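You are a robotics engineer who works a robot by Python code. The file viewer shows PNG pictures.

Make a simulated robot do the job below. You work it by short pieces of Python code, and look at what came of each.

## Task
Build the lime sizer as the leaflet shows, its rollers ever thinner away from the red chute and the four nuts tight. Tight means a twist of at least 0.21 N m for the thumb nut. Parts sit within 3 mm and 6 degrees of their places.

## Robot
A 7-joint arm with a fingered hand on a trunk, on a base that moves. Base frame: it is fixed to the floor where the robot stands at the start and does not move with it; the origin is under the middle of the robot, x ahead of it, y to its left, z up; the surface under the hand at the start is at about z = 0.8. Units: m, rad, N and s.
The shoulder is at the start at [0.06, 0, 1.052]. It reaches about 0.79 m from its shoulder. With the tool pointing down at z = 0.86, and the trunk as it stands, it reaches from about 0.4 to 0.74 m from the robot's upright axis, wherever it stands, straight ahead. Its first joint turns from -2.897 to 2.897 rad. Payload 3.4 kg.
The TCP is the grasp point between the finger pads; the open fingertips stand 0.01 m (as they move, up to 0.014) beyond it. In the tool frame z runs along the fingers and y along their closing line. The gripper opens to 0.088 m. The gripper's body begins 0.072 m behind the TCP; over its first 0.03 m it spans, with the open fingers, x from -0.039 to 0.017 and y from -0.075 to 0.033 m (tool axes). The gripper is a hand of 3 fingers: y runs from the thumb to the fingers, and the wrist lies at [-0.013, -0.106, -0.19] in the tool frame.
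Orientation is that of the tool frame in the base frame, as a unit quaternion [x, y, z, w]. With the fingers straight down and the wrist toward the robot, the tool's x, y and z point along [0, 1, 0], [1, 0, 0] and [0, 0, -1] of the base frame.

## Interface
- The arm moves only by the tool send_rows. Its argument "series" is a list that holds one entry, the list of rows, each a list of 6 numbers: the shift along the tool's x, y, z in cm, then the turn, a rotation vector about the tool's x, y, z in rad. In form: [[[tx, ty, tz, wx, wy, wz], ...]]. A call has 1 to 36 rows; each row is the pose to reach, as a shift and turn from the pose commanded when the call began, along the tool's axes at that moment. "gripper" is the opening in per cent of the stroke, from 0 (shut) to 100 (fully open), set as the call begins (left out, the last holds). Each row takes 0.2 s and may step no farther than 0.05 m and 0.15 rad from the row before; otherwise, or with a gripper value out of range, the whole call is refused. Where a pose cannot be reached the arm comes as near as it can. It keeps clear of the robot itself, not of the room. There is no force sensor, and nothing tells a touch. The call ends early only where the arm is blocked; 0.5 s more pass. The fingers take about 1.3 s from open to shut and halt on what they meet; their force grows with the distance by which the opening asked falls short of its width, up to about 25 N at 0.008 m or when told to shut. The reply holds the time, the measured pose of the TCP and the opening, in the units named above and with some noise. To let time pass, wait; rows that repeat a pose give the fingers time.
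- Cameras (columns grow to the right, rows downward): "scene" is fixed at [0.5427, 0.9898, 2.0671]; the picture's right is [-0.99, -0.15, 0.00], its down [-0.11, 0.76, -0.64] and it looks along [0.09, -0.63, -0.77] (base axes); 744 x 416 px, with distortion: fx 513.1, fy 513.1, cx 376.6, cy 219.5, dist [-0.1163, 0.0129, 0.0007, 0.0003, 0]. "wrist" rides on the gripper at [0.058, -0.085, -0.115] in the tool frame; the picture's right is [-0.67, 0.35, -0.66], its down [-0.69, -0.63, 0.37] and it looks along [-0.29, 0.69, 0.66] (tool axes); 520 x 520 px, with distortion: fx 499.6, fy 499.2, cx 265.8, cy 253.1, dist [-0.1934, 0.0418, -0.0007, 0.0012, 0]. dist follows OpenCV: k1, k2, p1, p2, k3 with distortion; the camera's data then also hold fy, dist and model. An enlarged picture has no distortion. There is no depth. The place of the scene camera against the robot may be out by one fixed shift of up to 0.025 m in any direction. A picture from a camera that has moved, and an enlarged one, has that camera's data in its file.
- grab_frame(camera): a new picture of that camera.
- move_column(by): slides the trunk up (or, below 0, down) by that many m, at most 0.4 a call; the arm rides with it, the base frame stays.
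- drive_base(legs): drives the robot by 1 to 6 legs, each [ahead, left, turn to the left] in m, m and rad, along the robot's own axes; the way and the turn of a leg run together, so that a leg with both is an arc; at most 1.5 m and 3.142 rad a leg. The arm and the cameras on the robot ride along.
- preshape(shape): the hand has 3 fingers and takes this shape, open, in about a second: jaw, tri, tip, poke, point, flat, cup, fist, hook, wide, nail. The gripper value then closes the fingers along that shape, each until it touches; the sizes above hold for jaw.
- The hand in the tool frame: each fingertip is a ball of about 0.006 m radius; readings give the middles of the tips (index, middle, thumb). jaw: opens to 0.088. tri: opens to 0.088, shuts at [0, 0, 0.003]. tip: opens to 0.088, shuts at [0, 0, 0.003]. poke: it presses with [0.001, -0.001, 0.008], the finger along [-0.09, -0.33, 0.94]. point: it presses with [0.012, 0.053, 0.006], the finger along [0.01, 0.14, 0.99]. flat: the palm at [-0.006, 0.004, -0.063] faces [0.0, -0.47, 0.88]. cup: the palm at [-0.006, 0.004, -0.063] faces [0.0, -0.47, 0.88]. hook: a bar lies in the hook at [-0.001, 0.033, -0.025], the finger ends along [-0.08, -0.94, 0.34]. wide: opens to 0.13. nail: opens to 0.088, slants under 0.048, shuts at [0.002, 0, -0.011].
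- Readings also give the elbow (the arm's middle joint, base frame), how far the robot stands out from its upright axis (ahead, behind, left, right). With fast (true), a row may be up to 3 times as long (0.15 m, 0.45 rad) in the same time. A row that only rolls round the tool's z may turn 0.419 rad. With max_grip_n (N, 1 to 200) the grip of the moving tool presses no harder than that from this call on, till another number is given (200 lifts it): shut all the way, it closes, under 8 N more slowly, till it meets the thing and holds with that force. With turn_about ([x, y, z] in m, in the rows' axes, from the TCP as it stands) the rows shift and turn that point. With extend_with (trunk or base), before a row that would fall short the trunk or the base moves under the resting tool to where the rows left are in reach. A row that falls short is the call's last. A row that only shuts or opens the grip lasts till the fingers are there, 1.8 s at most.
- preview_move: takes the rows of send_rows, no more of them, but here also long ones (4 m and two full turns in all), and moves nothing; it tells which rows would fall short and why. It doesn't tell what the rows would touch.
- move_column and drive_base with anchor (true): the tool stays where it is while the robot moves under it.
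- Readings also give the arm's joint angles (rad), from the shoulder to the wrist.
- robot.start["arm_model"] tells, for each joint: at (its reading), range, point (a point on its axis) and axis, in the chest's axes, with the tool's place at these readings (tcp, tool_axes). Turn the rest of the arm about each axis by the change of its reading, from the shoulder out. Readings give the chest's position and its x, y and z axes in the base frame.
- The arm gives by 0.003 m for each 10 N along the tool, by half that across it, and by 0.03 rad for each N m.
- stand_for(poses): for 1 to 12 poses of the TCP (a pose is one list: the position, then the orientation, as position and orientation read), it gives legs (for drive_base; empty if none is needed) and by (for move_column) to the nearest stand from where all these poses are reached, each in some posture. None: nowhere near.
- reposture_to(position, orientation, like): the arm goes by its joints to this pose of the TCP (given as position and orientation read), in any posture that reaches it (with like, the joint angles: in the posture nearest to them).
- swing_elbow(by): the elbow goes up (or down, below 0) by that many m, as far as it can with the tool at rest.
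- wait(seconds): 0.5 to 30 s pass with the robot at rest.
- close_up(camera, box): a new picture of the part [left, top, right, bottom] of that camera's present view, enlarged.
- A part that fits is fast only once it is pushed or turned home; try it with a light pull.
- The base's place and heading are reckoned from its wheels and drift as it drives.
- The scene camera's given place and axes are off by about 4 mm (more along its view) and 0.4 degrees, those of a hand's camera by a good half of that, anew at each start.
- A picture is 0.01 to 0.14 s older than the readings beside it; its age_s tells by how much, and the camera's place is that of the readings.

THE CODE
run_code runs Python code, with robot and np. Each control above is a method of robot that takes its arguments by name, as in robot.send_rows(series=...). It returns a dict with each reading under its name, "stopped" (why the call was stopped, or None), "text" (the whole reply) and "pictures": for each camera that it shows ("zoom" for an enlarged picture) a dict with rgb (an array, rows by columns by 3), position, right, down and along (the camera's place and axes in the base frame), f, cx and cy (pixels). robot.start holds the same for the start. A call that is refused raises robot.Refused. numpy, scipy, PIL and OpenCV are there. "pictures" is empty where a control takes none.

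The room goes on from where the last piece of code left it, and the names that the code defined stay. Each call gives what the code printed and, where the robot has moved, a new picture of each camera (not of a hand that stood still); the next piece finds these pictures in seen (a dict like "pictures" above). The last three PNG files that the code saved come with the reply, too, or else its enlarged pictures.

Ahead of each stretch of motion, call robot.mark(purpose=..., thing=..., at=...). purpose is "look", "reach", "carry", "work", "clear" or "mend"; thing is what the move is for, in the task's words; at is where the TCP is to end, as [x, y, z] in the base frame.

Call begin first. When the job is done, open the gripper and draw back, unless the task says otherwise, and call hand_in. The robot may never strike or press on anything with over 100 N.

Request:
begin()

```text
The code runs in /workdir/runs/start0.
time_s: 0.0
position: [0.3111, -0.1482, 1.0809]
orientation: [0.707, 0.707, 0.0, 0.001]
finger_gap: 0.0878
shape: jaw
fingertips: [[0.0055, 0.0495, 0.0018], [-0.0091, 0.0504, 0.0028], [-0.0003, -0.0504, 0.0007]]
joint angles: [0.072, -0.614, -0.534, 2.265, 0.068, 0.873, -0.635]
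elbow: [-0.0659, -0.0088, 1.2815]
trunk travel left (down, up): [-0.525, 0.065]
robot x, y, heading: [0.0008, 0.0, -0.0]
stands out: [0.375, 0.245, 0.239, 0.236]
chest position: [-0.0002, 0.0001, 1.0515]
chest axes: [[1.0, 0.0, 0.0009], [0.0, 1.0, -0.0003], [-0.0009, 0.0003, 1.0]]
at 0 s; pictures: scene, wrist
```

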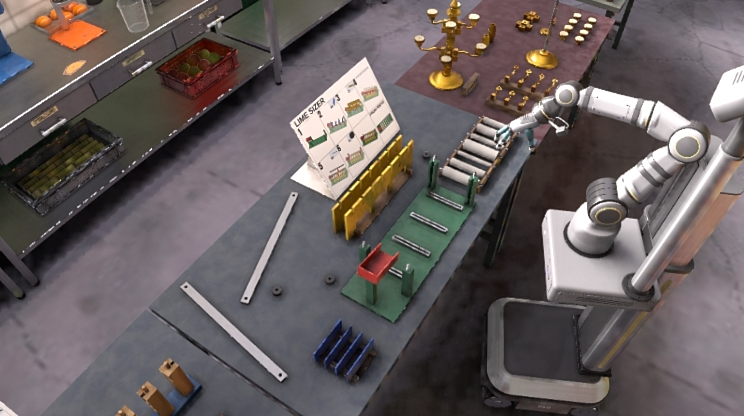

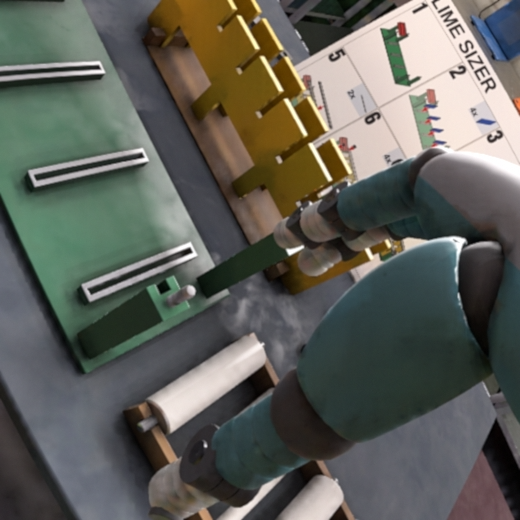

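```python
from PIL import Image
import os, json
print(robot.start.keys())
print(robot.start['arm_model'])
for k,v in robot.start['pictures'].items():
    print(k,{a:(b if a!='rgb' else b.shape) for a,b in v.items()})
r=robot.close_up(camera='scene',box=[280,50,410,200])
print(r['text'])
z=r['pictures']['zoom']; print({a:(b if a!='rgb' else b.shape) for a,b in z.items()})
r=robot.close_up(camera='wrist',box=[290,0,520,230])
```

```text
dict_keys(['stopped', 'text', 'time_s', 'position', 'orientation', 'finger_gap', 'shape', 'fingertips', 'joint angles', 'elbow', 'trunk travel left (down, up)', 'robot x, y, heading', 'stands out', 'chest position', 'chest axes', 'pictures', 'arm_model'])
{'at': [0.07121, -0.61366, -0.53355, 2.26579, 0.06877, 0.87197, -0.63547], 'range': [[-2.86234, 2.86234], [-1.46608, 2.05949], [-2.56563, 2.56563], [0.03491, 2.56563], [-2.86234, 2.86234], [-2.00713, 2.00713], [-3.00197, 3.00197]], 'point': [[0.0608, -0.0003, -0.1532], [0.061, -0.0003, 0.0003], [0.0162, 0.0028, 0.0642], [-0.0656, -0.0088, 0.2303], [0.0214, -0.0652, 0.2484], [0.2071, -0.1611, 0.218], [0.2491, -0.1611, 0.1621]], 'axis': [[-0.0009, 0.0003, -1.0], [0.0711, 0.9975, 0.0003], [-0.5736, 0.0407, 0.8181], [0.4763, 0.8291, 0.2927], [0.8792, -0.4543, -0.1437], [0.4742, 0.8048, 0.357], [0.6012, 0.0003, -0.7991]], 'slides': [False, False, False, False, False, False, False], 'tcp': [0.3128, -0.1484, 0.0281], 'tool_axes': [[-0.0001, 1.0, 0.0002], [1.0, 0.0001, -0.0008], [-0.0008, 0.0002, -1.0]]}
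scene {'position': array([0.5427, 0.9898, 2.0671]), 'right': array([-0.9891, -0.1475,  0.    ]), 'down': array([-0.1135,  0.761 , -0.6388]), 'along': array([ 0.0942, -0.6318, -0.7694]), 'f': 513.1, 'cx': 376.6, 'cy': 219.5, 'fy': 513.1, 'dist': array([-0.1163,  0.0129,  0.0007,  0.0003,  0.    ]), 'model': 'radial', 'age_s': 0.106, 'rgb': (416, 744, 3)}
wrist {'position': array([ 0.2248, -0.0875,  1.1962]), 'right': array([ 0.348 , -0.6706,  0.6551]), 'down': array([-0.6303, -0.6846, -0.366 ]), 'along': array([ 0.694 , -0.2857, -0.6609]), 'f': 499.6, 'cx': 265.8, 'cy': 253.1, 'fy': 499.2, 'dist': array([-0.1934,  0.0418, -0.0007,  0.0012,  0.    ]), 'model': 'radial', 'age_s': 0.025, 'rgb': (520, 520, 3)}
2.72 times; it has an f, cx and cy of its own
{'position': array([0.5427, 0.9898, 2.0671]), 'right': array([-0.9891, -0.1475,  0.    ]), 'down': array([-0.1135,  0.761 , -0.6388]), 'along': array([ 0.0942, -0.6318, -0.7694]), 'f': 1397.3, 'cx': 459.7, 'cy': 469.9, 'age_s': 0.106, 'rgb': (417, 744, 3)}
at 0 s; pictures: 002_zoom.png, 003_zoom.png
```

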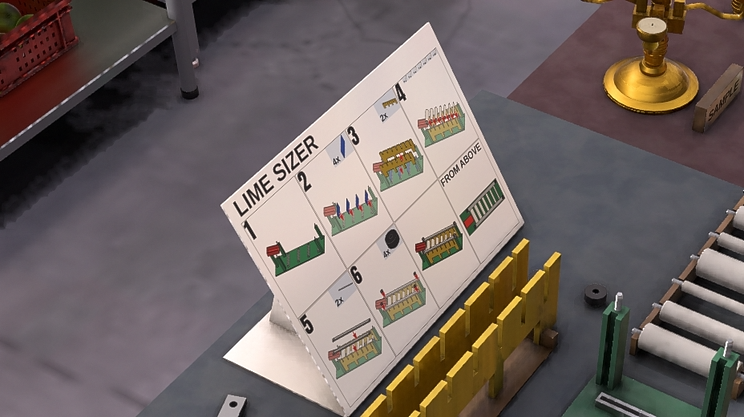

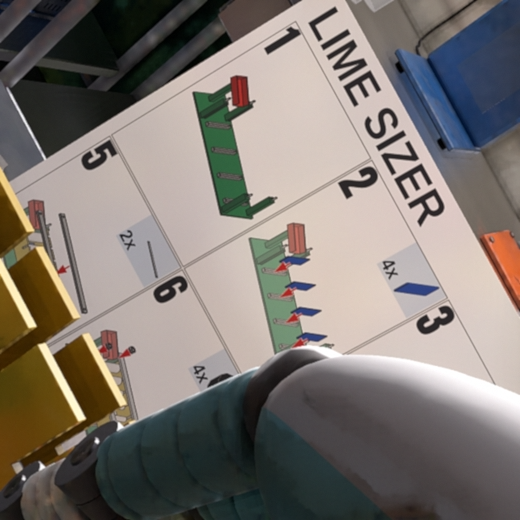

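```python
import cv2
def zoom(cam,box,name=None,scale=1):
    r=robot.close_up(camera=cam,box=[int(b) for b in box]); z=r['pictures']['zoom']
    if name:
        im=Image.fromarray(z['rgb'])
        if scale!=1: im=im.resize((int(im.width*scale),int(im.height*scale)),Image.LANCZOS)
        im.save(name)
    return z
Z={}
Z['l1']=zoom('scene',[290,85,414,155],'a.png',2)
Z['l2']=zoom('scene',[290,125,414,195],'b.png',2)
```

```text
at 0 s; pictures: a.png, b.png
```

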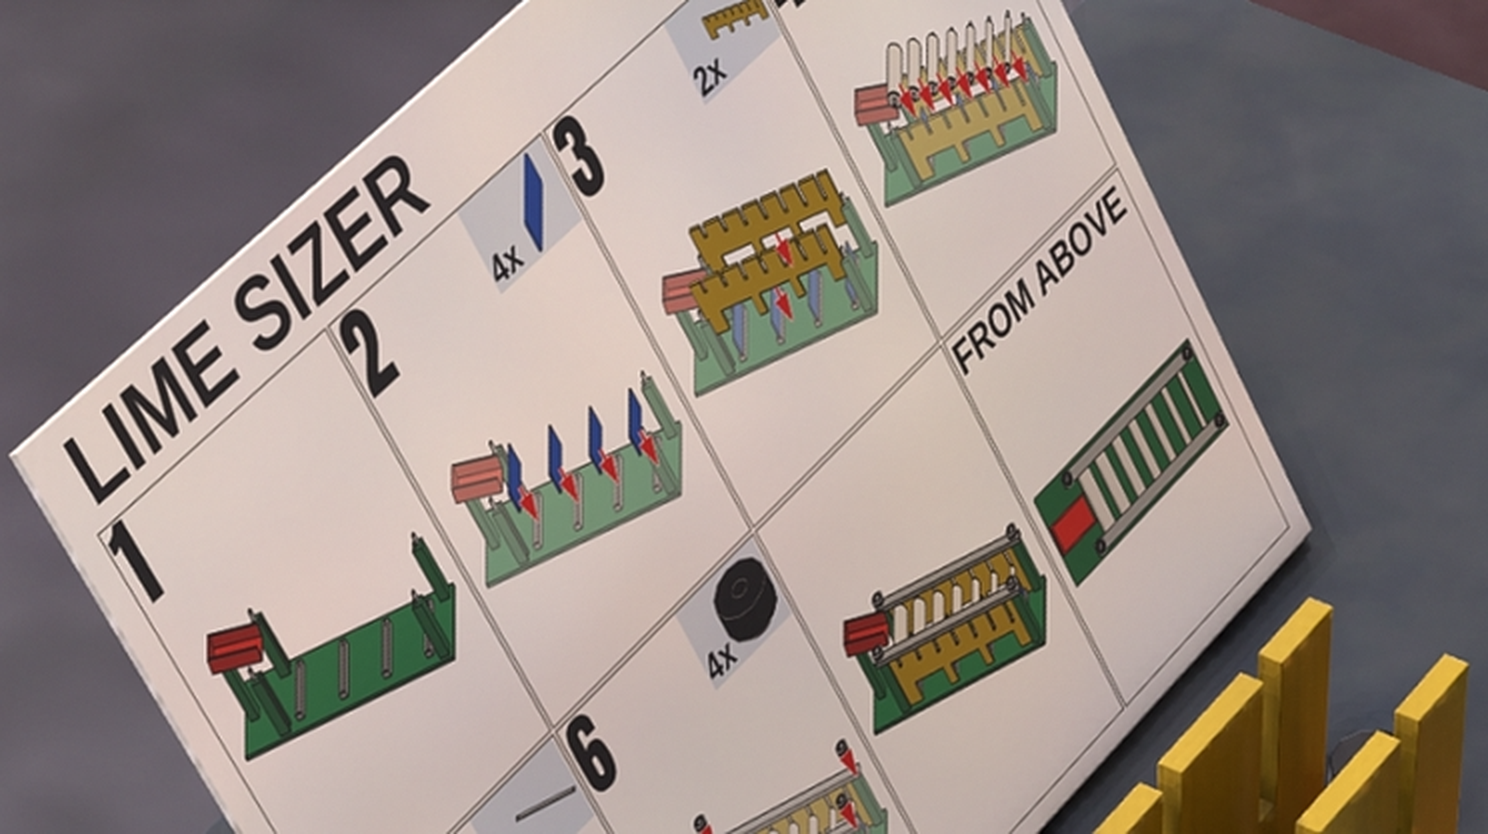

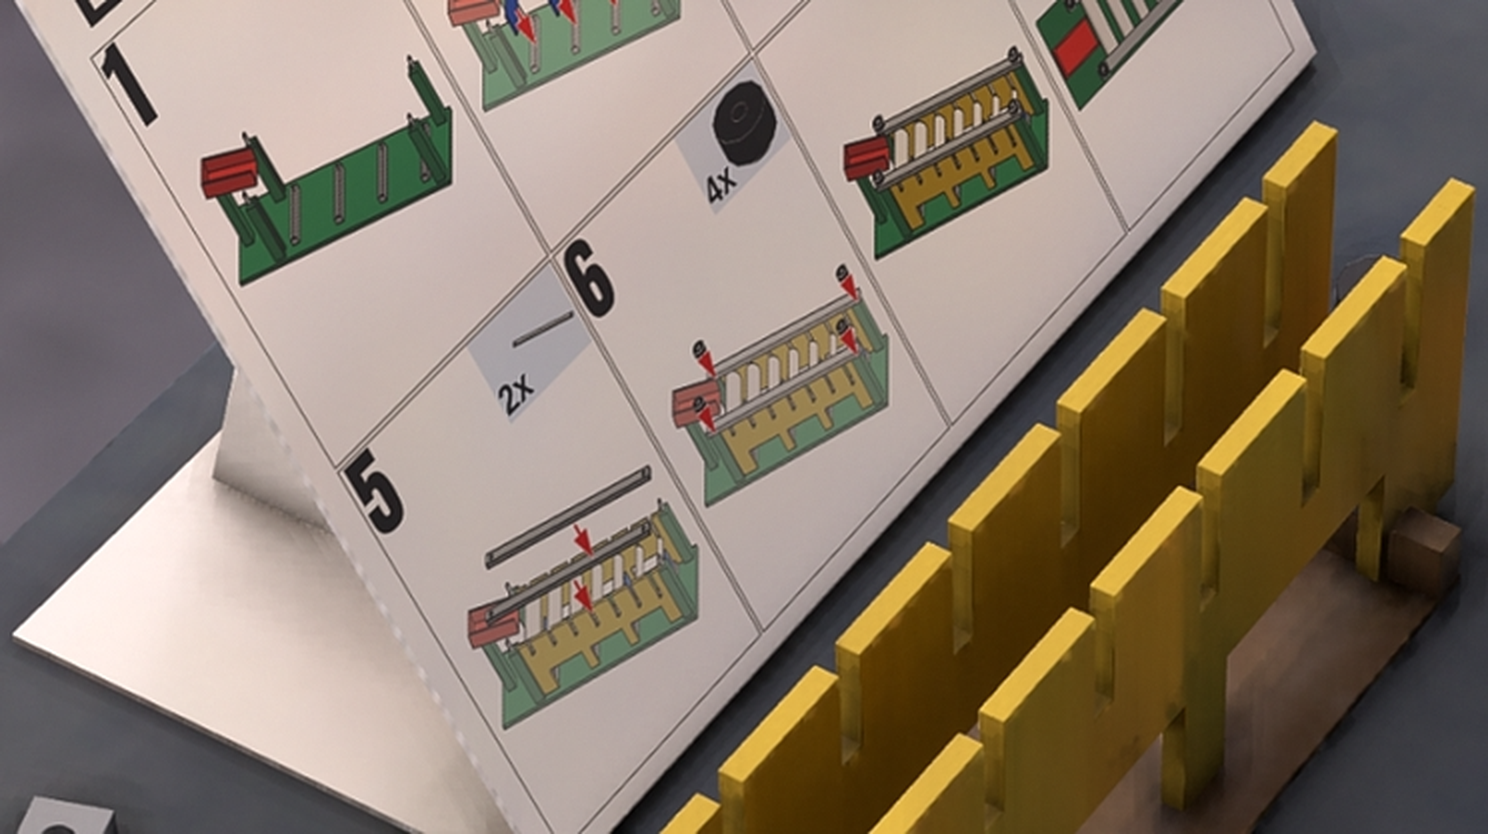

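```python
Z['b1']=zoom('scene',[330,230,454,330],'a.png',2)
Z['b2']=zoom('scene',[390,150,514,260],'b.png',2)
Z['r']=zoom('scene',[410,110,534,195],'c.png',2)
```

```text
at 0 s; pictures: a.png, b.png, c.png
```

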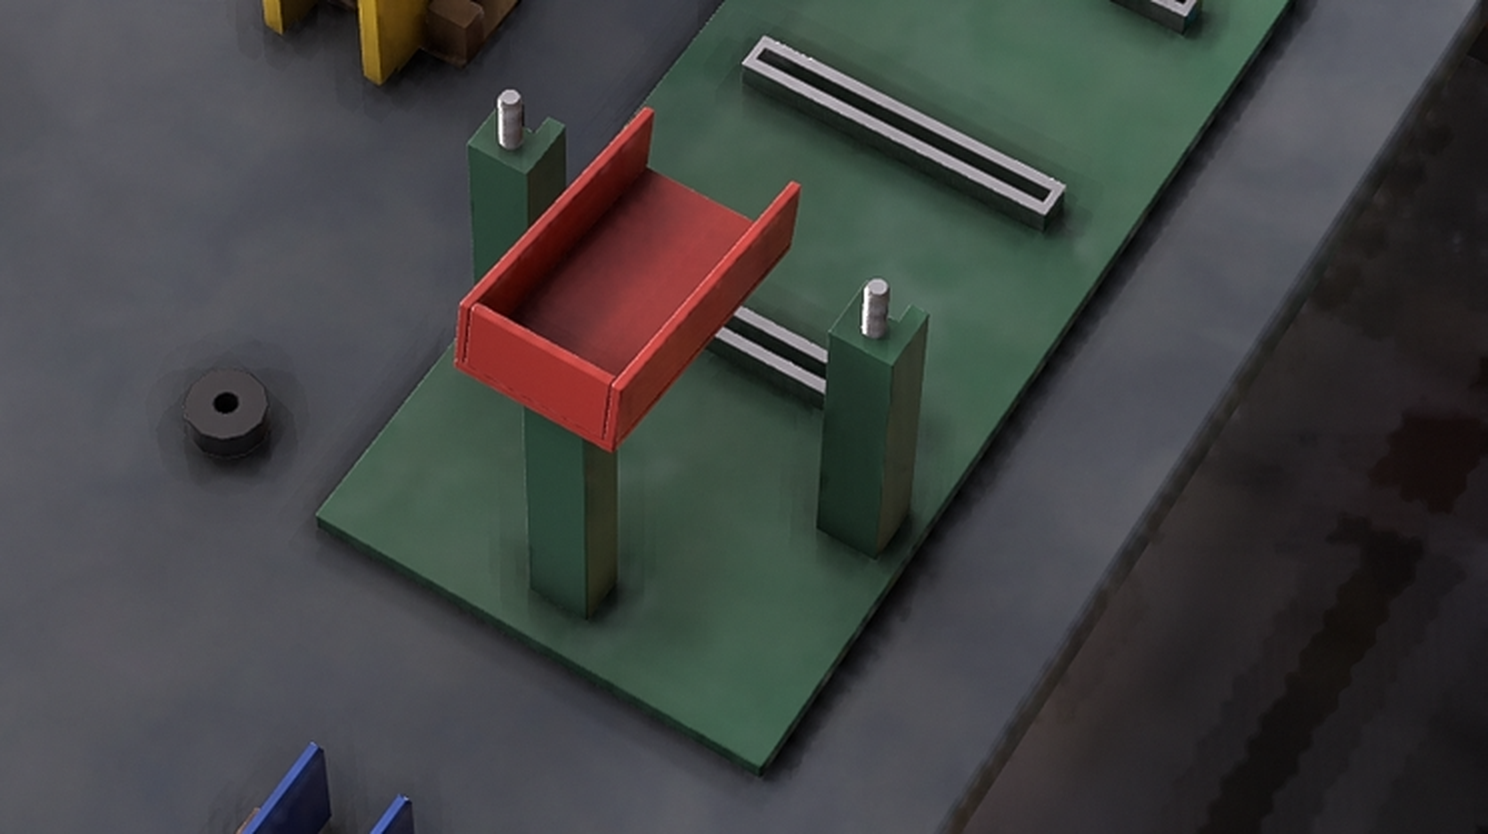

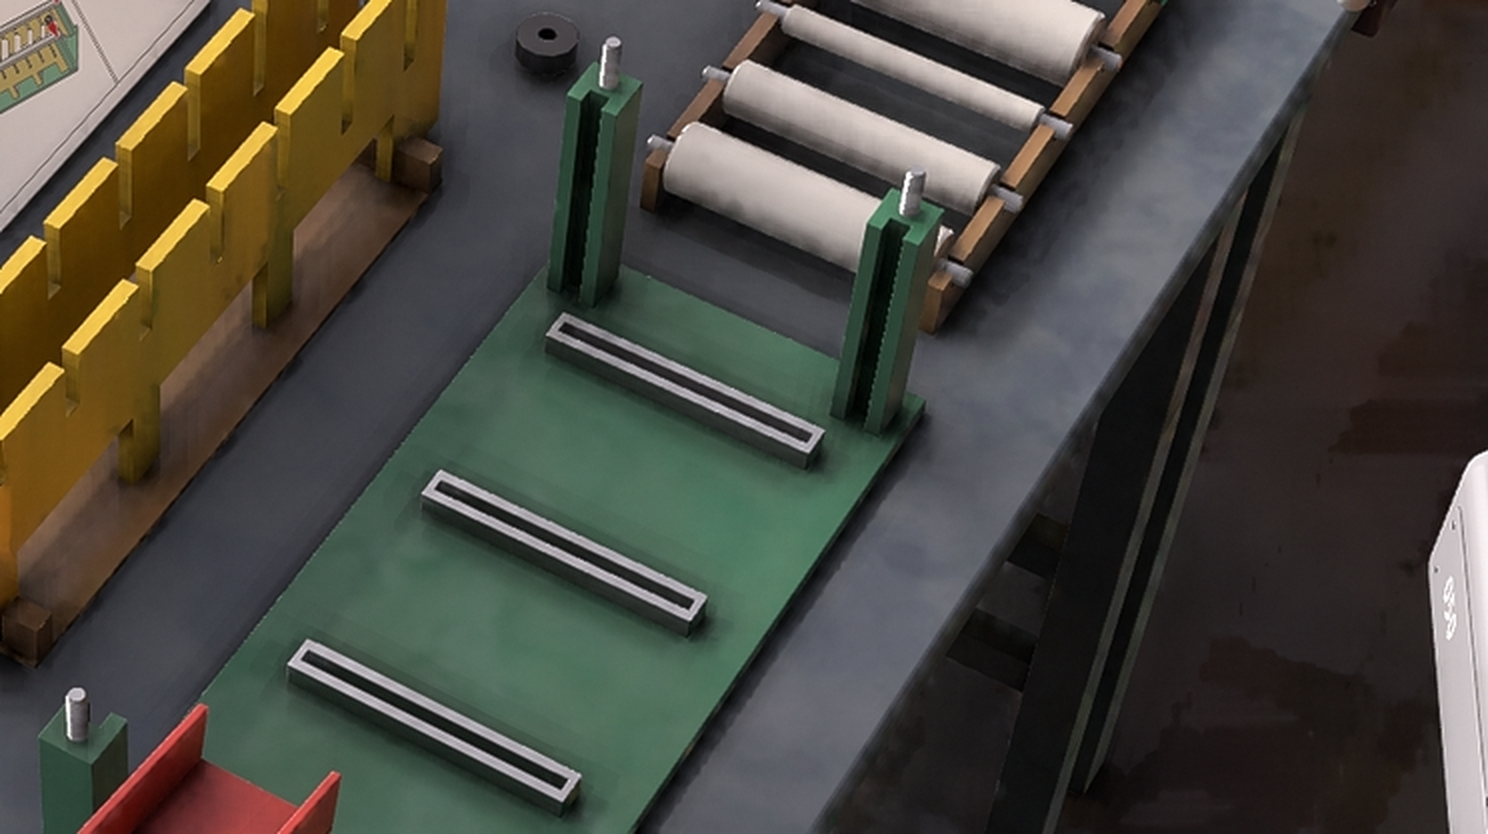

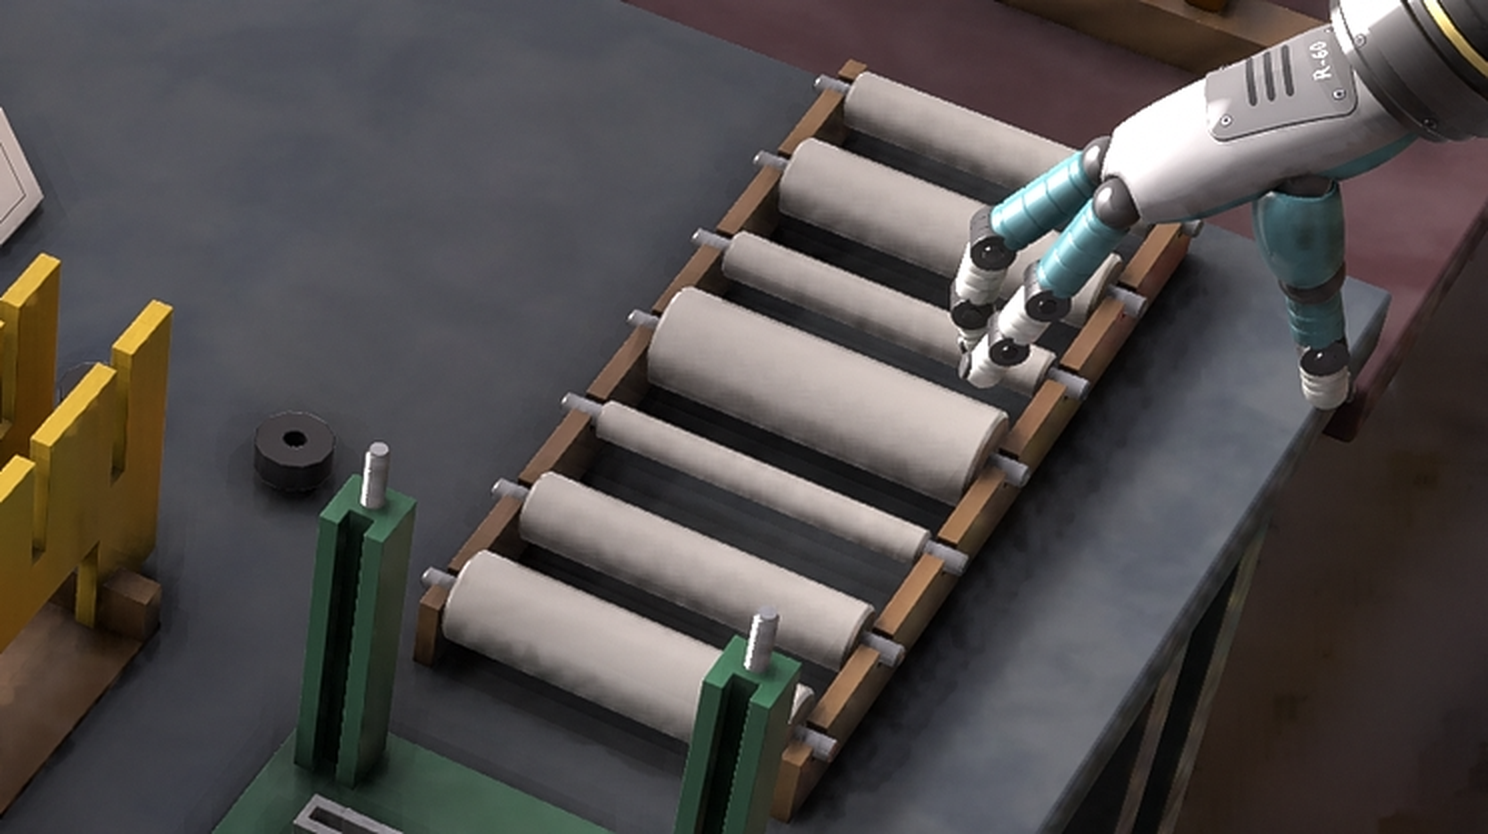

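```python
Z['d']=zoom('scene',[280,315,404,385],'a.png',2)
Z['bars']=zoom('scene',[170,180,370,395],'b.png',2)
Z['y']=zoom('scene',[320,130,430,245],'c.png',2)
```

```text
at 0 s; pictures: a.png, b.png, c.png
```

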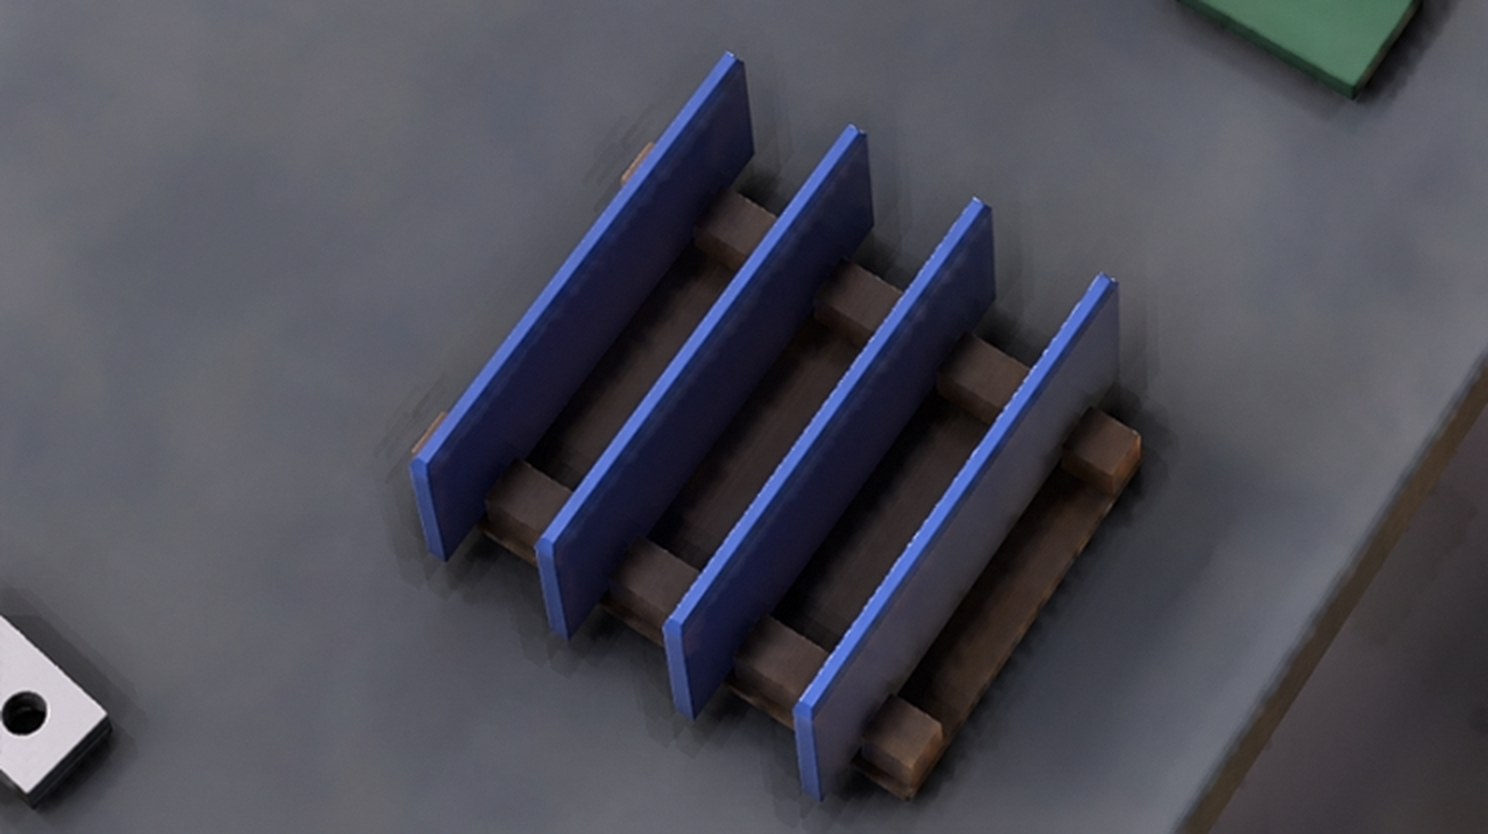

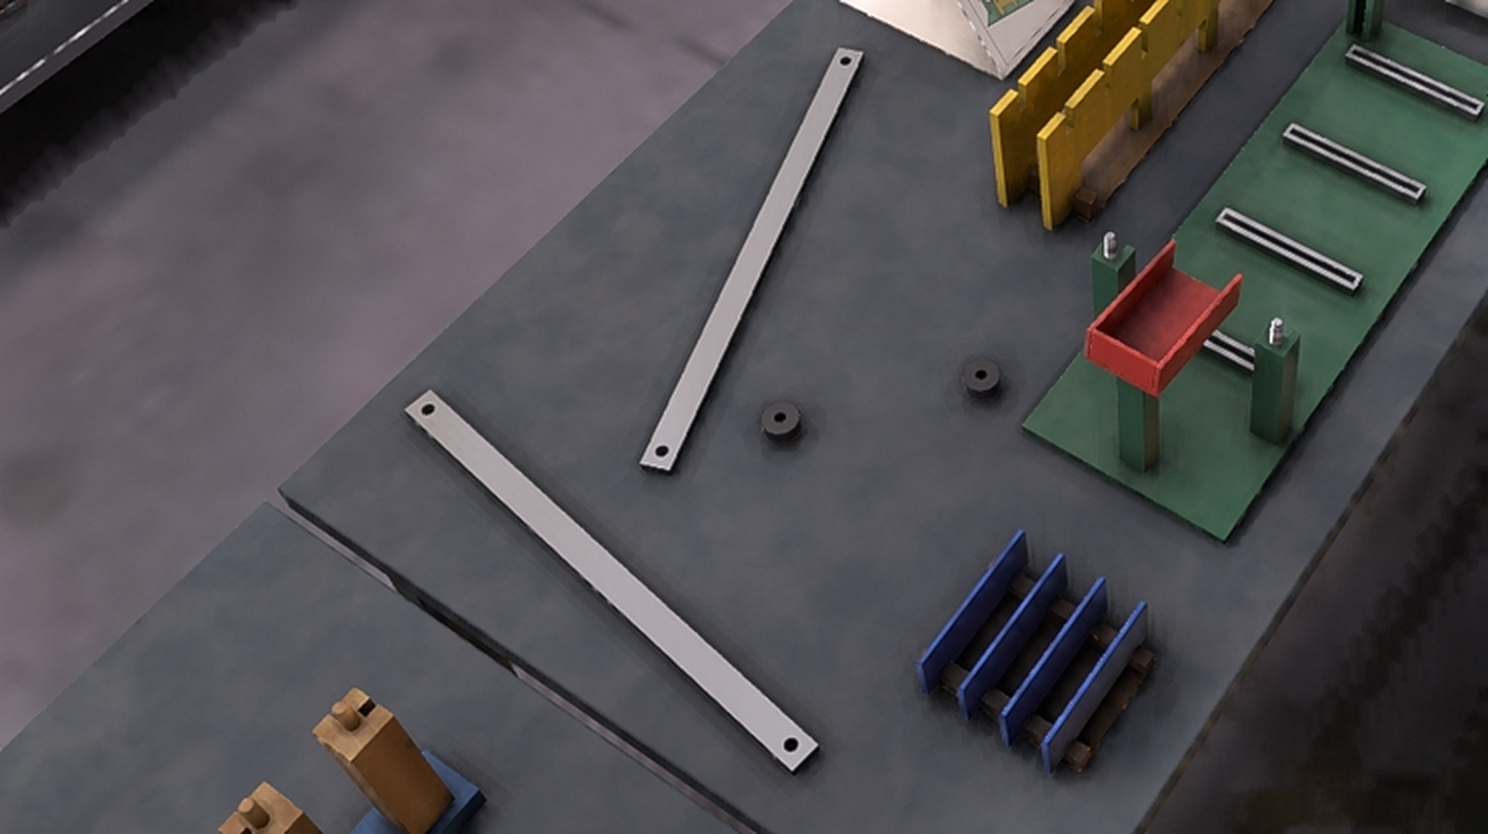

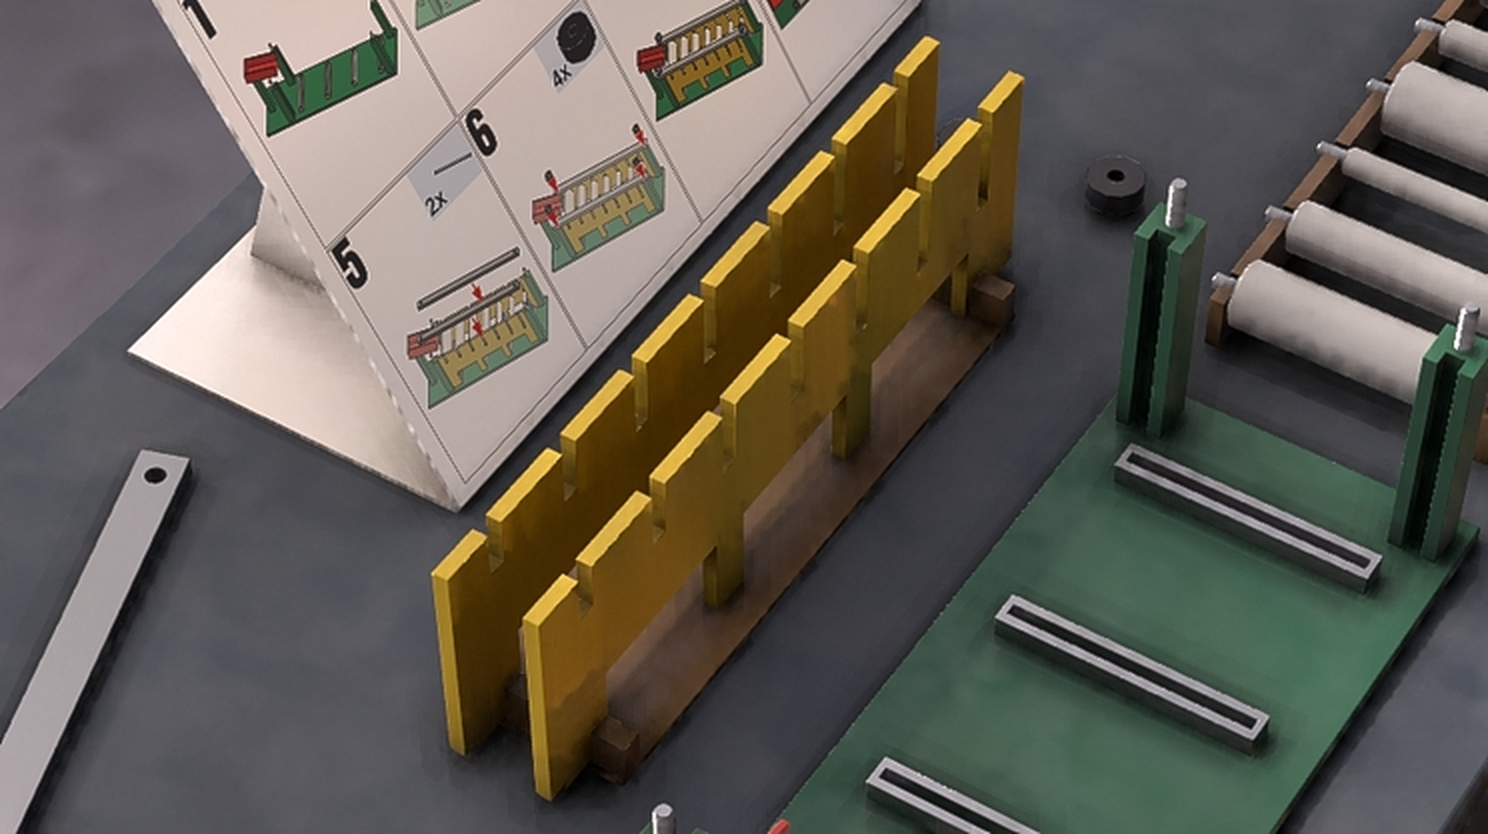

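```python
Z['w1']=zoom('wrist',[50,210,230,390],'a.png',2)
Z['w2']=zoom('wrist',[0,30,180,210],'b.png',2)
Z['w3']=zoom('wrist',[110,320,310,520],'c.png',2)
```

```text
at 0 s; pictures: a.png, b.png, c.png
```

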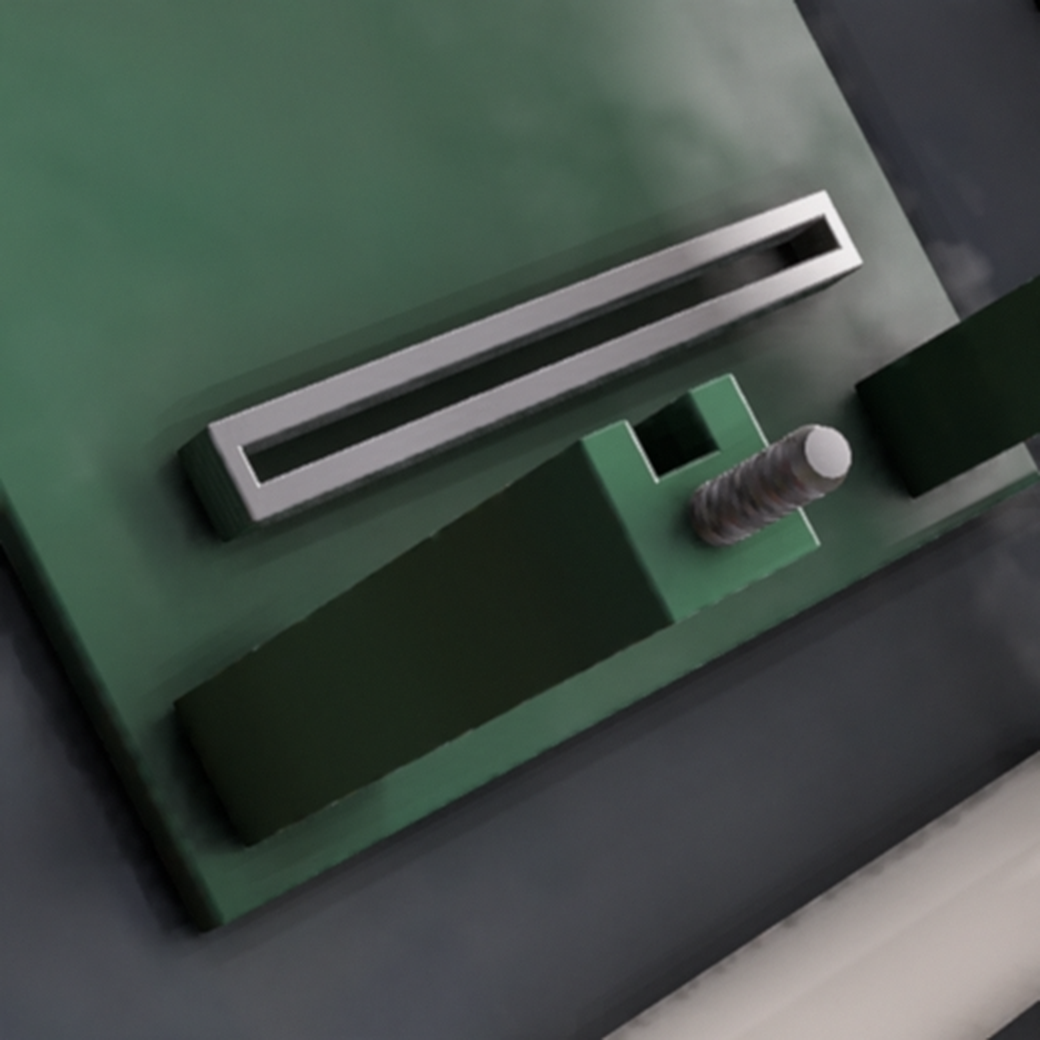

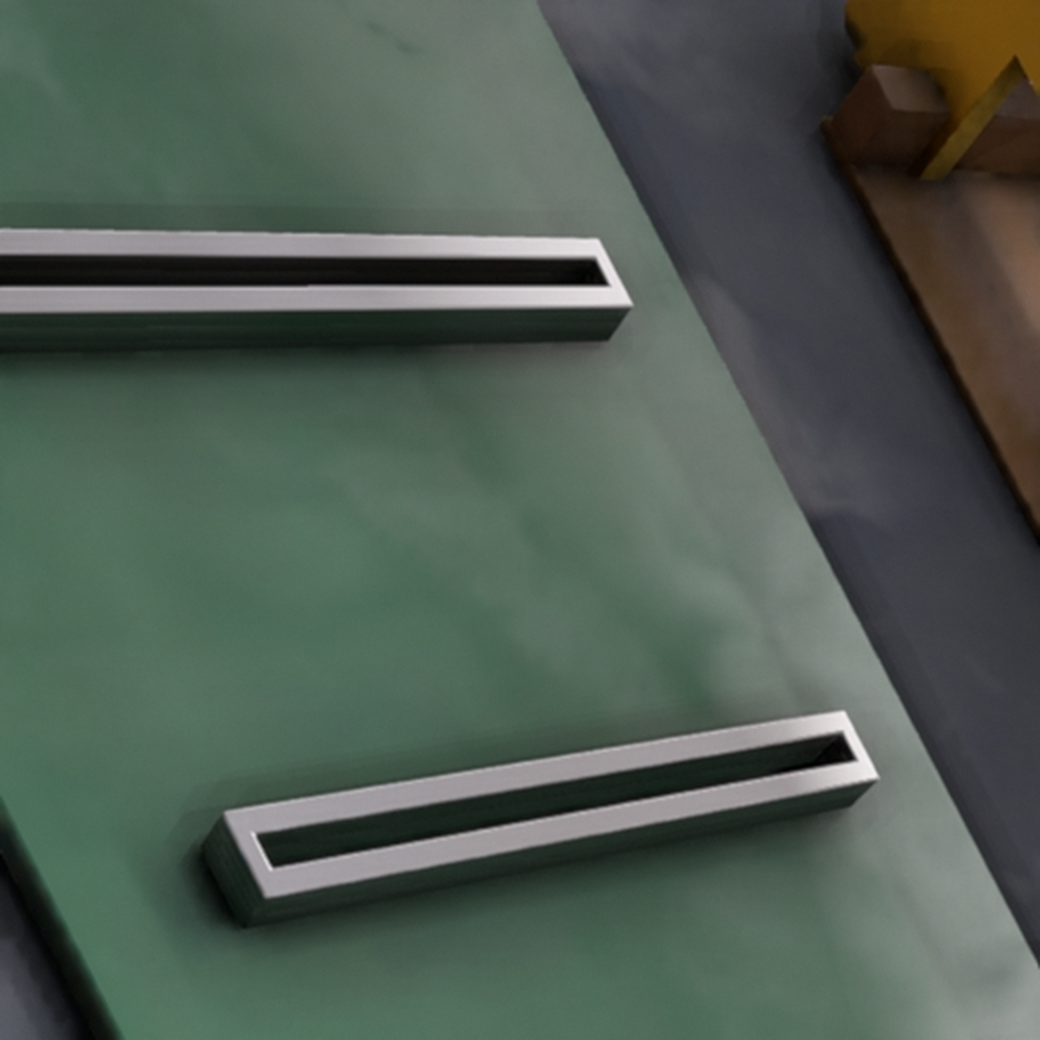

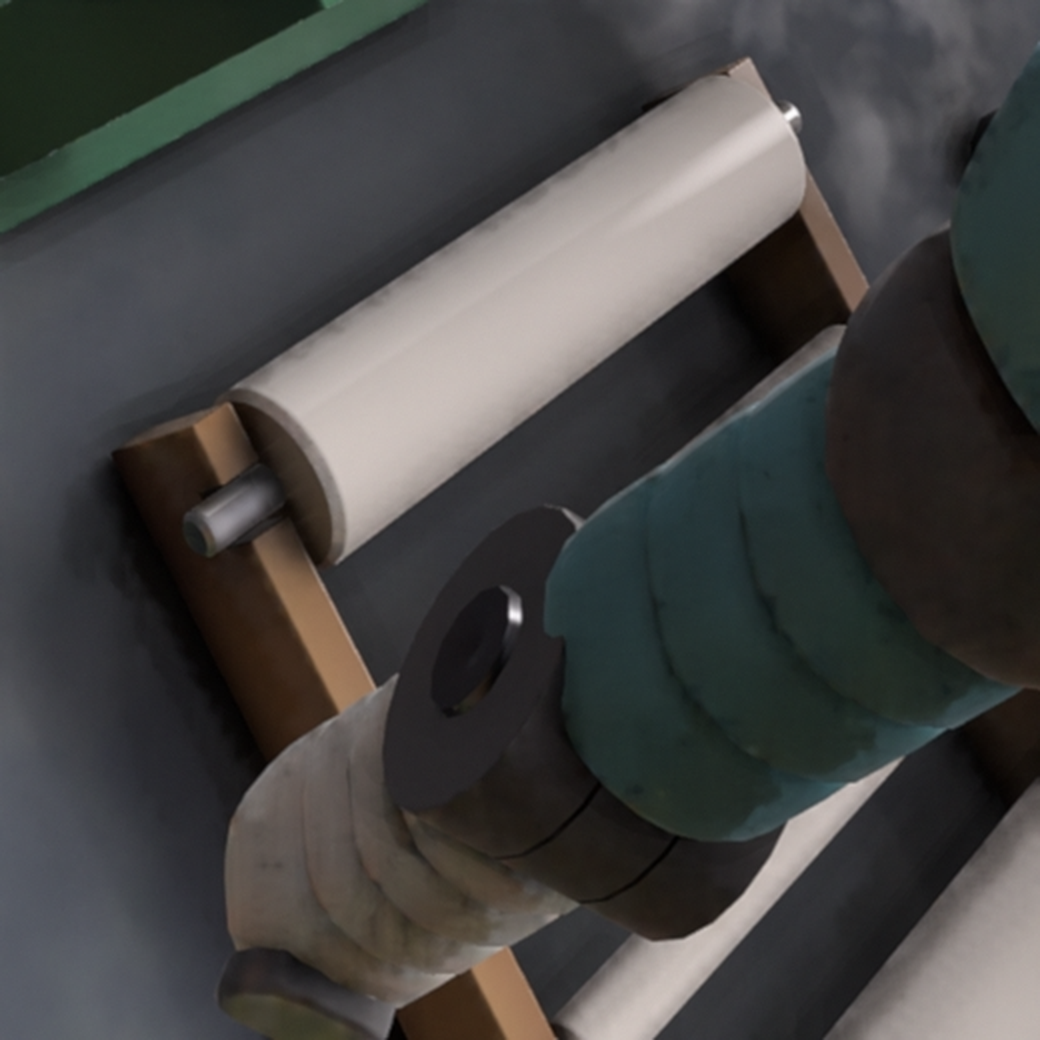

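```python
from scipy.spatial.transform import Rotation as Rot
from scipy.optimize import least_squares
np.set_printoptions(precision=4,suppress=True,linewidth=160)
def ray(z,u,v,s=2):
    u=(u+0.5)/s-0.5; v=(v+0.5)/s-0.5
    if 'dist' in z and z['dist'] is not None:
        K=np.array([[z['f'],0,z['cx']],[0,z['fy'],z['cy']],[0,0,1]])
        x,y=cv2.undistortPointsIter(np.array([[[u,v]]],float),K,np.array(z['dist']),None,None,(3,50,1e-9))[0,0]
    else:
        x=(u-z['cx'])/z['f']; y=(v-z['cy'])/z['f']
    d=x*z['right']+y*z['down']+z['along']
    return np.array(z['position'],float),d/np.linalg.norm(d)
def proj(z,P,s=2):
    P=np.atleast_2d(P)-z['position']
    x=P@z['right']/(P@z['along']); y=P@z['down']/(P@z['along'])
    if 'dist' in z and z['dist'] is not None:
        k1,k2,p1,p2,k3=z['dist']; r2=x*x+y*y; g=1+k1*r2+k2*r2*r2+k3*r2**3
        x,y=x*g+2*p1*x*y+p2*(r2+2*x*x), y*g+p1*(r2+2*y*y)+2*p2*x*y
        uv=np.c_[x*z['f']+z['cx'],y*z['fy']+z['cy']]
    else: uv=np.c_[x*z['f']+z['cx'],y*z['f']+z['cy']]
    return (uv+0.5)*s-0.5
def onz(z,u,v,h,s=2):
    o,d=ray(z,u,v,s); return o+d*(h-o[2])/d[2]
def tri(rs):
    A=np.zeros((3,3));b=np.zeros(3)
    for o,d in rs:
        M=np.eye(3)-np.outer(d,d);A+=M;b+=M@o
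    p=np.linalg.solve(A,b)
    return p,[np.linalg.norm(np.cross(p-o,d)) for o,d in rs]
pairs=[((825,429),'w1',(255,521)),((810,451),'w1',(209,425)),((562,312),'w1',(862,262)),((546,333),'w1',(825,190)),((914,177),'w1',(828,452)),((925,402),'w1',(222,921)),
((707,597),'w2',(267,898)),((691,620),'w2',(224,812)),((438,470),'w2',(879,777)),((421,492),'w2',(844,711)),((305,639),'w2',(632,306)),((288,663),'w2',(599,239))]
for a,w,b in pairs:
    print(*tri([ray(Z['b2'],*a),ray(Z[w],*b)]))
for k in Z: print(k,Z[k]['f'],Z[k]['cx'],Z[k]['cy'],Z[k]['position'],Z[k]['along'])
```

```text
[ 0.4268 -0.1316  0.8195] [np.float64(0.0011624899169113178), np.float64(0.0011624899169115624)]
[ 0.433  -0.117   0.8208] [np.float64(0.0013556937949316837), np.float64(0.0013556937949317247)]
[ 0.5446 -0.1843  0.8196] [np.float64(0.0018175215212369446), np.float64(0.001817521521236846)]
[ 0.5506 -0.1705  0.8199] [np.float64(0.0019303114656917962), np.float64(0.0019303114656915822)]
[ 0.4089 -0.1596  0.9492] [np.float64(0.0024987365704051416), np.float64(0.0024987365704051776)]
[ 0.383  -0.1668  0.8051] [np.float64(0.0013514540303235188), np.float64(0.0013514540303235143)]
[ 0.472  -0.0318  0.8194] [np.float64(0.0017377073783457343), np.float64(0.0017377073783459663)]
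[ 0.4779 -0.0176  0.8207] [np.float64(0.0017487716329693235), np.float64(0.0017487716329692056)]
[ 0.5896 -0.0848  0.8199] [np.float64(0.0021306484739801574), np.float64(0.002130648473980048)]
[ 0.5954 -0.0709  0.8204] [np.float64(0.0020421669161356172), np.float64(0.0020421669161356077)]
[0.6343 0.0146 0.8201] [np.float64(0.0021924687365849327), np.float64(0.0021924687365849982)]
[0.6398 0.0285 0.8211] [np.float64(0.002502636542677719), np.float64(0.002502636542677671)]
l1 2993.5 517.5 794.2 [0.5427 0.9898 2.0671] [ 0.0942 -0.6318 -0.7694]
l2 3021.4 518.3 560.9 [0.5427 0.9898 2.0671] [ 0.0942 -0.6318 -0.7694]
b1 2121.4 307.7 -43.7 [0.5427 0.9898 2.0671] [ 0.0942 -0.6318 -0.7694]
b2 1925.5 86.2 263.4 [0.5427 0.9898 2.0671] [ 0.0942 -0.6318 -0.7694]
r 2461.6 -92.2 534.2 [0.5427 0.9898 2.0671] [ 0.0942 -0.6318 -0.7694]
d 2958.4 575.2 -552.7 [0.5427 0.9898 2.0671] [ 0.0942 -0.6318 -0.7694]
bars 964.4 579.0 75.8 [0.5427 0.9898 2.0671] [ 0.0942 -0.6318 -0.7694]
y 1851.7 377.7 324.8 [0.5427 0.9898 2.0671] [ 0.0942 -0.6318 -0.7694]
w1 1349.2 616.8 124.6 [ 0.2248 -0.0875  1.1962] [ 0.694  -0.2857 -0.6609]
w2 1238.4 734.2 621.3 [ 0.2248 -0.0875  1.1962] [ 0.694  -0.2857 -0.6609]
w3 1162.5 403.0 -156.7 [ 0.2248 -0.0875  1.1962] [ 0.694  -0.2857 -0.6609]
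at 0 s; pictures: none, as the robot has not moved
```

```python
th=np.arctan2(0.0997,0.045)-np.pi/2; print(np.degrees(th))
RT=Rot.from_euler('z',th).as_matrix()   # table frame -> base frame
def T(p): return RT.T@np.array(p)
def show(name,z,pts,h):
    print(name); 
    for p in pts: print('   ',p,T(onz(Z[z],*p,h)))
show('slot tops','b2',[(825,429),(810,451),(562,312),(546,333),(707,597),(691,620),(438,470),(421,492),(305,639),(288,663),(581,773),(565,798)],0.82)
show('slot inner','b2',[(816,432),(808,443),(566,321),(559,331)],0.82)
show('studs','b2',[(914,177),(613,43),(77,694)],0.949)
show('studs','b1',[(511,96),(878,286)],0.949)
show('plate','b1',[(316,516),(762,768)],0.806)
show('plate','b2',[(925,402)],0.806)
show('table edge','b1',[(960,805),(1480,5)],0.8)
show('div top','d',[(731,55),(418,459),(856,127),(545,541),(981,199),(673,623),(1108,275),(805,705)],0.85)
show('div bot','d',[(437,558),(562,638),(688,717),(816,800)],0.805)
show('bars','bars',[(428,409),(791,744),(662,451),(846,61)],0.808)
show('bar corner','bars',[(405,410),(431,390),(819,747),(795,769)],0.808)
show('nuts','bars',[(780,417),(981,374)],0.814)
show('nuts','r',[(294,438),(95,388)],0.814)
show('wall top','y',[(440,574),(931,39),(531,619),(1016,73)],0.92)
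show('wall bot','y',[(457,752),(545,798)],0.805)
show('roller pins','r',[(425,575),(833,749),(496,486),(901,656),(565,400),(963,564),(631,316),(1025,474),(695,235),(1085,388),(757,157),(1143,305),(818,82),(1200,229)],0.835)
print(T([0,0,0]),T(robot.start['position']))
```

```text
-24.292229911271168
slot tops
    (825, 429) [0.4419 0.0568 0.82  ]
    (810, 451) [0.4416 0.0716 0.82  ]
    (562, 312) [0.5704 0.058  0.82  ]
    (546, 333) [0.5702 0.0728 0.82  ]
    (707, 597) [0.4414 0.1665 0.82  ]
    (691, 620) [0.4412 0.1809 0.82  ]
    (438, 470) [0.5701 0.167  0.82  ]
    (421, 492) [0.57   0.1815 0.82  ]
    (305, 639) [0.57   0.2756 0.82  ]
    (288, 663) [0.5693 0.29   0.82  ]
    (581, 773) [0.4416 0.2739 0.82  ]
    (565, 798) [0.4411 0.2881 0.82  ]
slot inner
    (816, 432) [0.4444 0.0605 0.82  ]
    (808, 443) [0.4444 0.068  0.82  ]
    (566, 321) [0.5663 0.0618 0.82  ]
    (559, 331) [0.5659 0.0687 0.82  ]
studs
    (914, 177) [0.4362 0.0249 0.949 ]
    (613, 43) [0.5776 0.0215 0.949 ]
    (77, 694) [0.5766 0.4302 0.949 ]
studs
    (511, 96) [0.5766 0.4298 0.949 ]
    (878, 286) [0.4358 0.4297 0.949 ]
plate
    (316, 516) [0.5948 0.5288 0.806 ]
    (762, 768) [0.4145 0.5281 0.806 ]
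plate
    (925, 402) [0.4161 0.0071 0.806 ]
table edge
    (960, 805) [0.3539 0.5014 0.8   ]
    (1480, 5) [0.3552 0.1008 0.8   ]
div top
    (731, 55) [0.528  0.6195 0.85  ]
    (418, 459) [0.5283 0.7375 0.85  ]
    (856, 127) [0.4934 0.6191 0.85  ]
    (545, 541) [0.4936 0.7377 0.85  ]
    (981, 199) [0.4594 0.6186 0.85  ]
    (673, 623) [0.4593 0.7378 0.85  ]
    (1108, 275) [0.425  0.6188 0.85  ]
    (805, 705) [0.4249 0.7374 0.85  ]
div bot
    (437, 558) [0.5266 0.7398 0.805 ]
    (562, 638) [0.4918 0.7397 0.805 ]
    (688, 717) [0.4576 0.7393 0.805 ]
    (816, 800) [0.4231 0.7395 0.805 ]
bars
    (428, 409) [0.9845 0.7631 0.808 ]
    (791, 744) [0.5807 0.8184 0.808 ]
    (662, 451) [0.809  0.6941 0.808 ]
    (846, 61) [0.9419 0.3079 0.808 ]
bar corner
    (405, 410) [0.9986 0.7732 0.808 ]
    (431, 390) [0.9953 0.7497 0.808 ]
    (819, 747) [0.5634 0.8098 0.808 ]
    (795, 769) [0.5672 0.8304 0.808 ]
nuts
    (780, 417) [0.7506 0.6254 0.814 ]
    (981, 374) [0.6453 0.5116 0.814 ]
nuts
    (294, 438) [ 0.6662 -0.1004  0.814 ]
    (95, 388) [ 0.742  -0.0839  0.814 ]
wall top
    (440, 574) [0.7337 0.3606 0.92  ]
    (931, 39) [ 0.7349 -0.0311  0.92  ]
    (531, 619) [0.6885 0.3602 0.92  ]
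    (1016, 73) [ 0.6896 -0.0321  0.92  ]
wall bot
    (457, 752) [0.7324 0.3627 0.805 ]
    (545, 798) [0.6861 0.3626 0.805 ]
roller pins
    (425, 575) [ 0.5828 -0.0432  0.835 ]
    (833, 749) [ 0.4246 -0.0442  0.835 ]
    (496, 486) [ 0.5829 -0.0973  0.835 ]
    (901, 656) [ 0.4238 -0.0978  0.835 ]
    (565, 400) [ 0.5829 -0.1513  0.835 ]
    (963, 564) [ 0.4246 -0.1516  0.835 ]
    (631, 316) [ 0.5833 -0.2056  0.835 ]
    (1025, 474) [ 0.425  -0.2063  0.835 ]
    (695, 235) [ 0.5835 -0.2597  0.835 ]
    (1085, 388) [ 0.4252 -0.2605  0.835 ]
    (757, 157) [ 0.5837 -0.3135  0.835 ]
    (1143, 305) [ 0.4253 -0.3146  0.835 ]
    (818, 82) [ 0.5834 -0.3672  0.835 ]
    (1200, 229) [ 0.4242 -0.3664  0.835 ]
[0. 0. 0.] [ 0.3445 -0.0071  1.0809]
at 0 s; pictures: none, as the robot has not moved
```

```python
Z['rob']=zoom('scene',[420,170,744,416],'a.png',2)
Z['und']=zoom('scene',[330,150,570,416],'b.png',2)
Image.fromarray(robot.start['pictures']['scene']['rgb']).resize((1488,832),Image.LANCZOS).save('c.png')
```

```text
at 0 s; pictures: a.png, b.png, c.png
```

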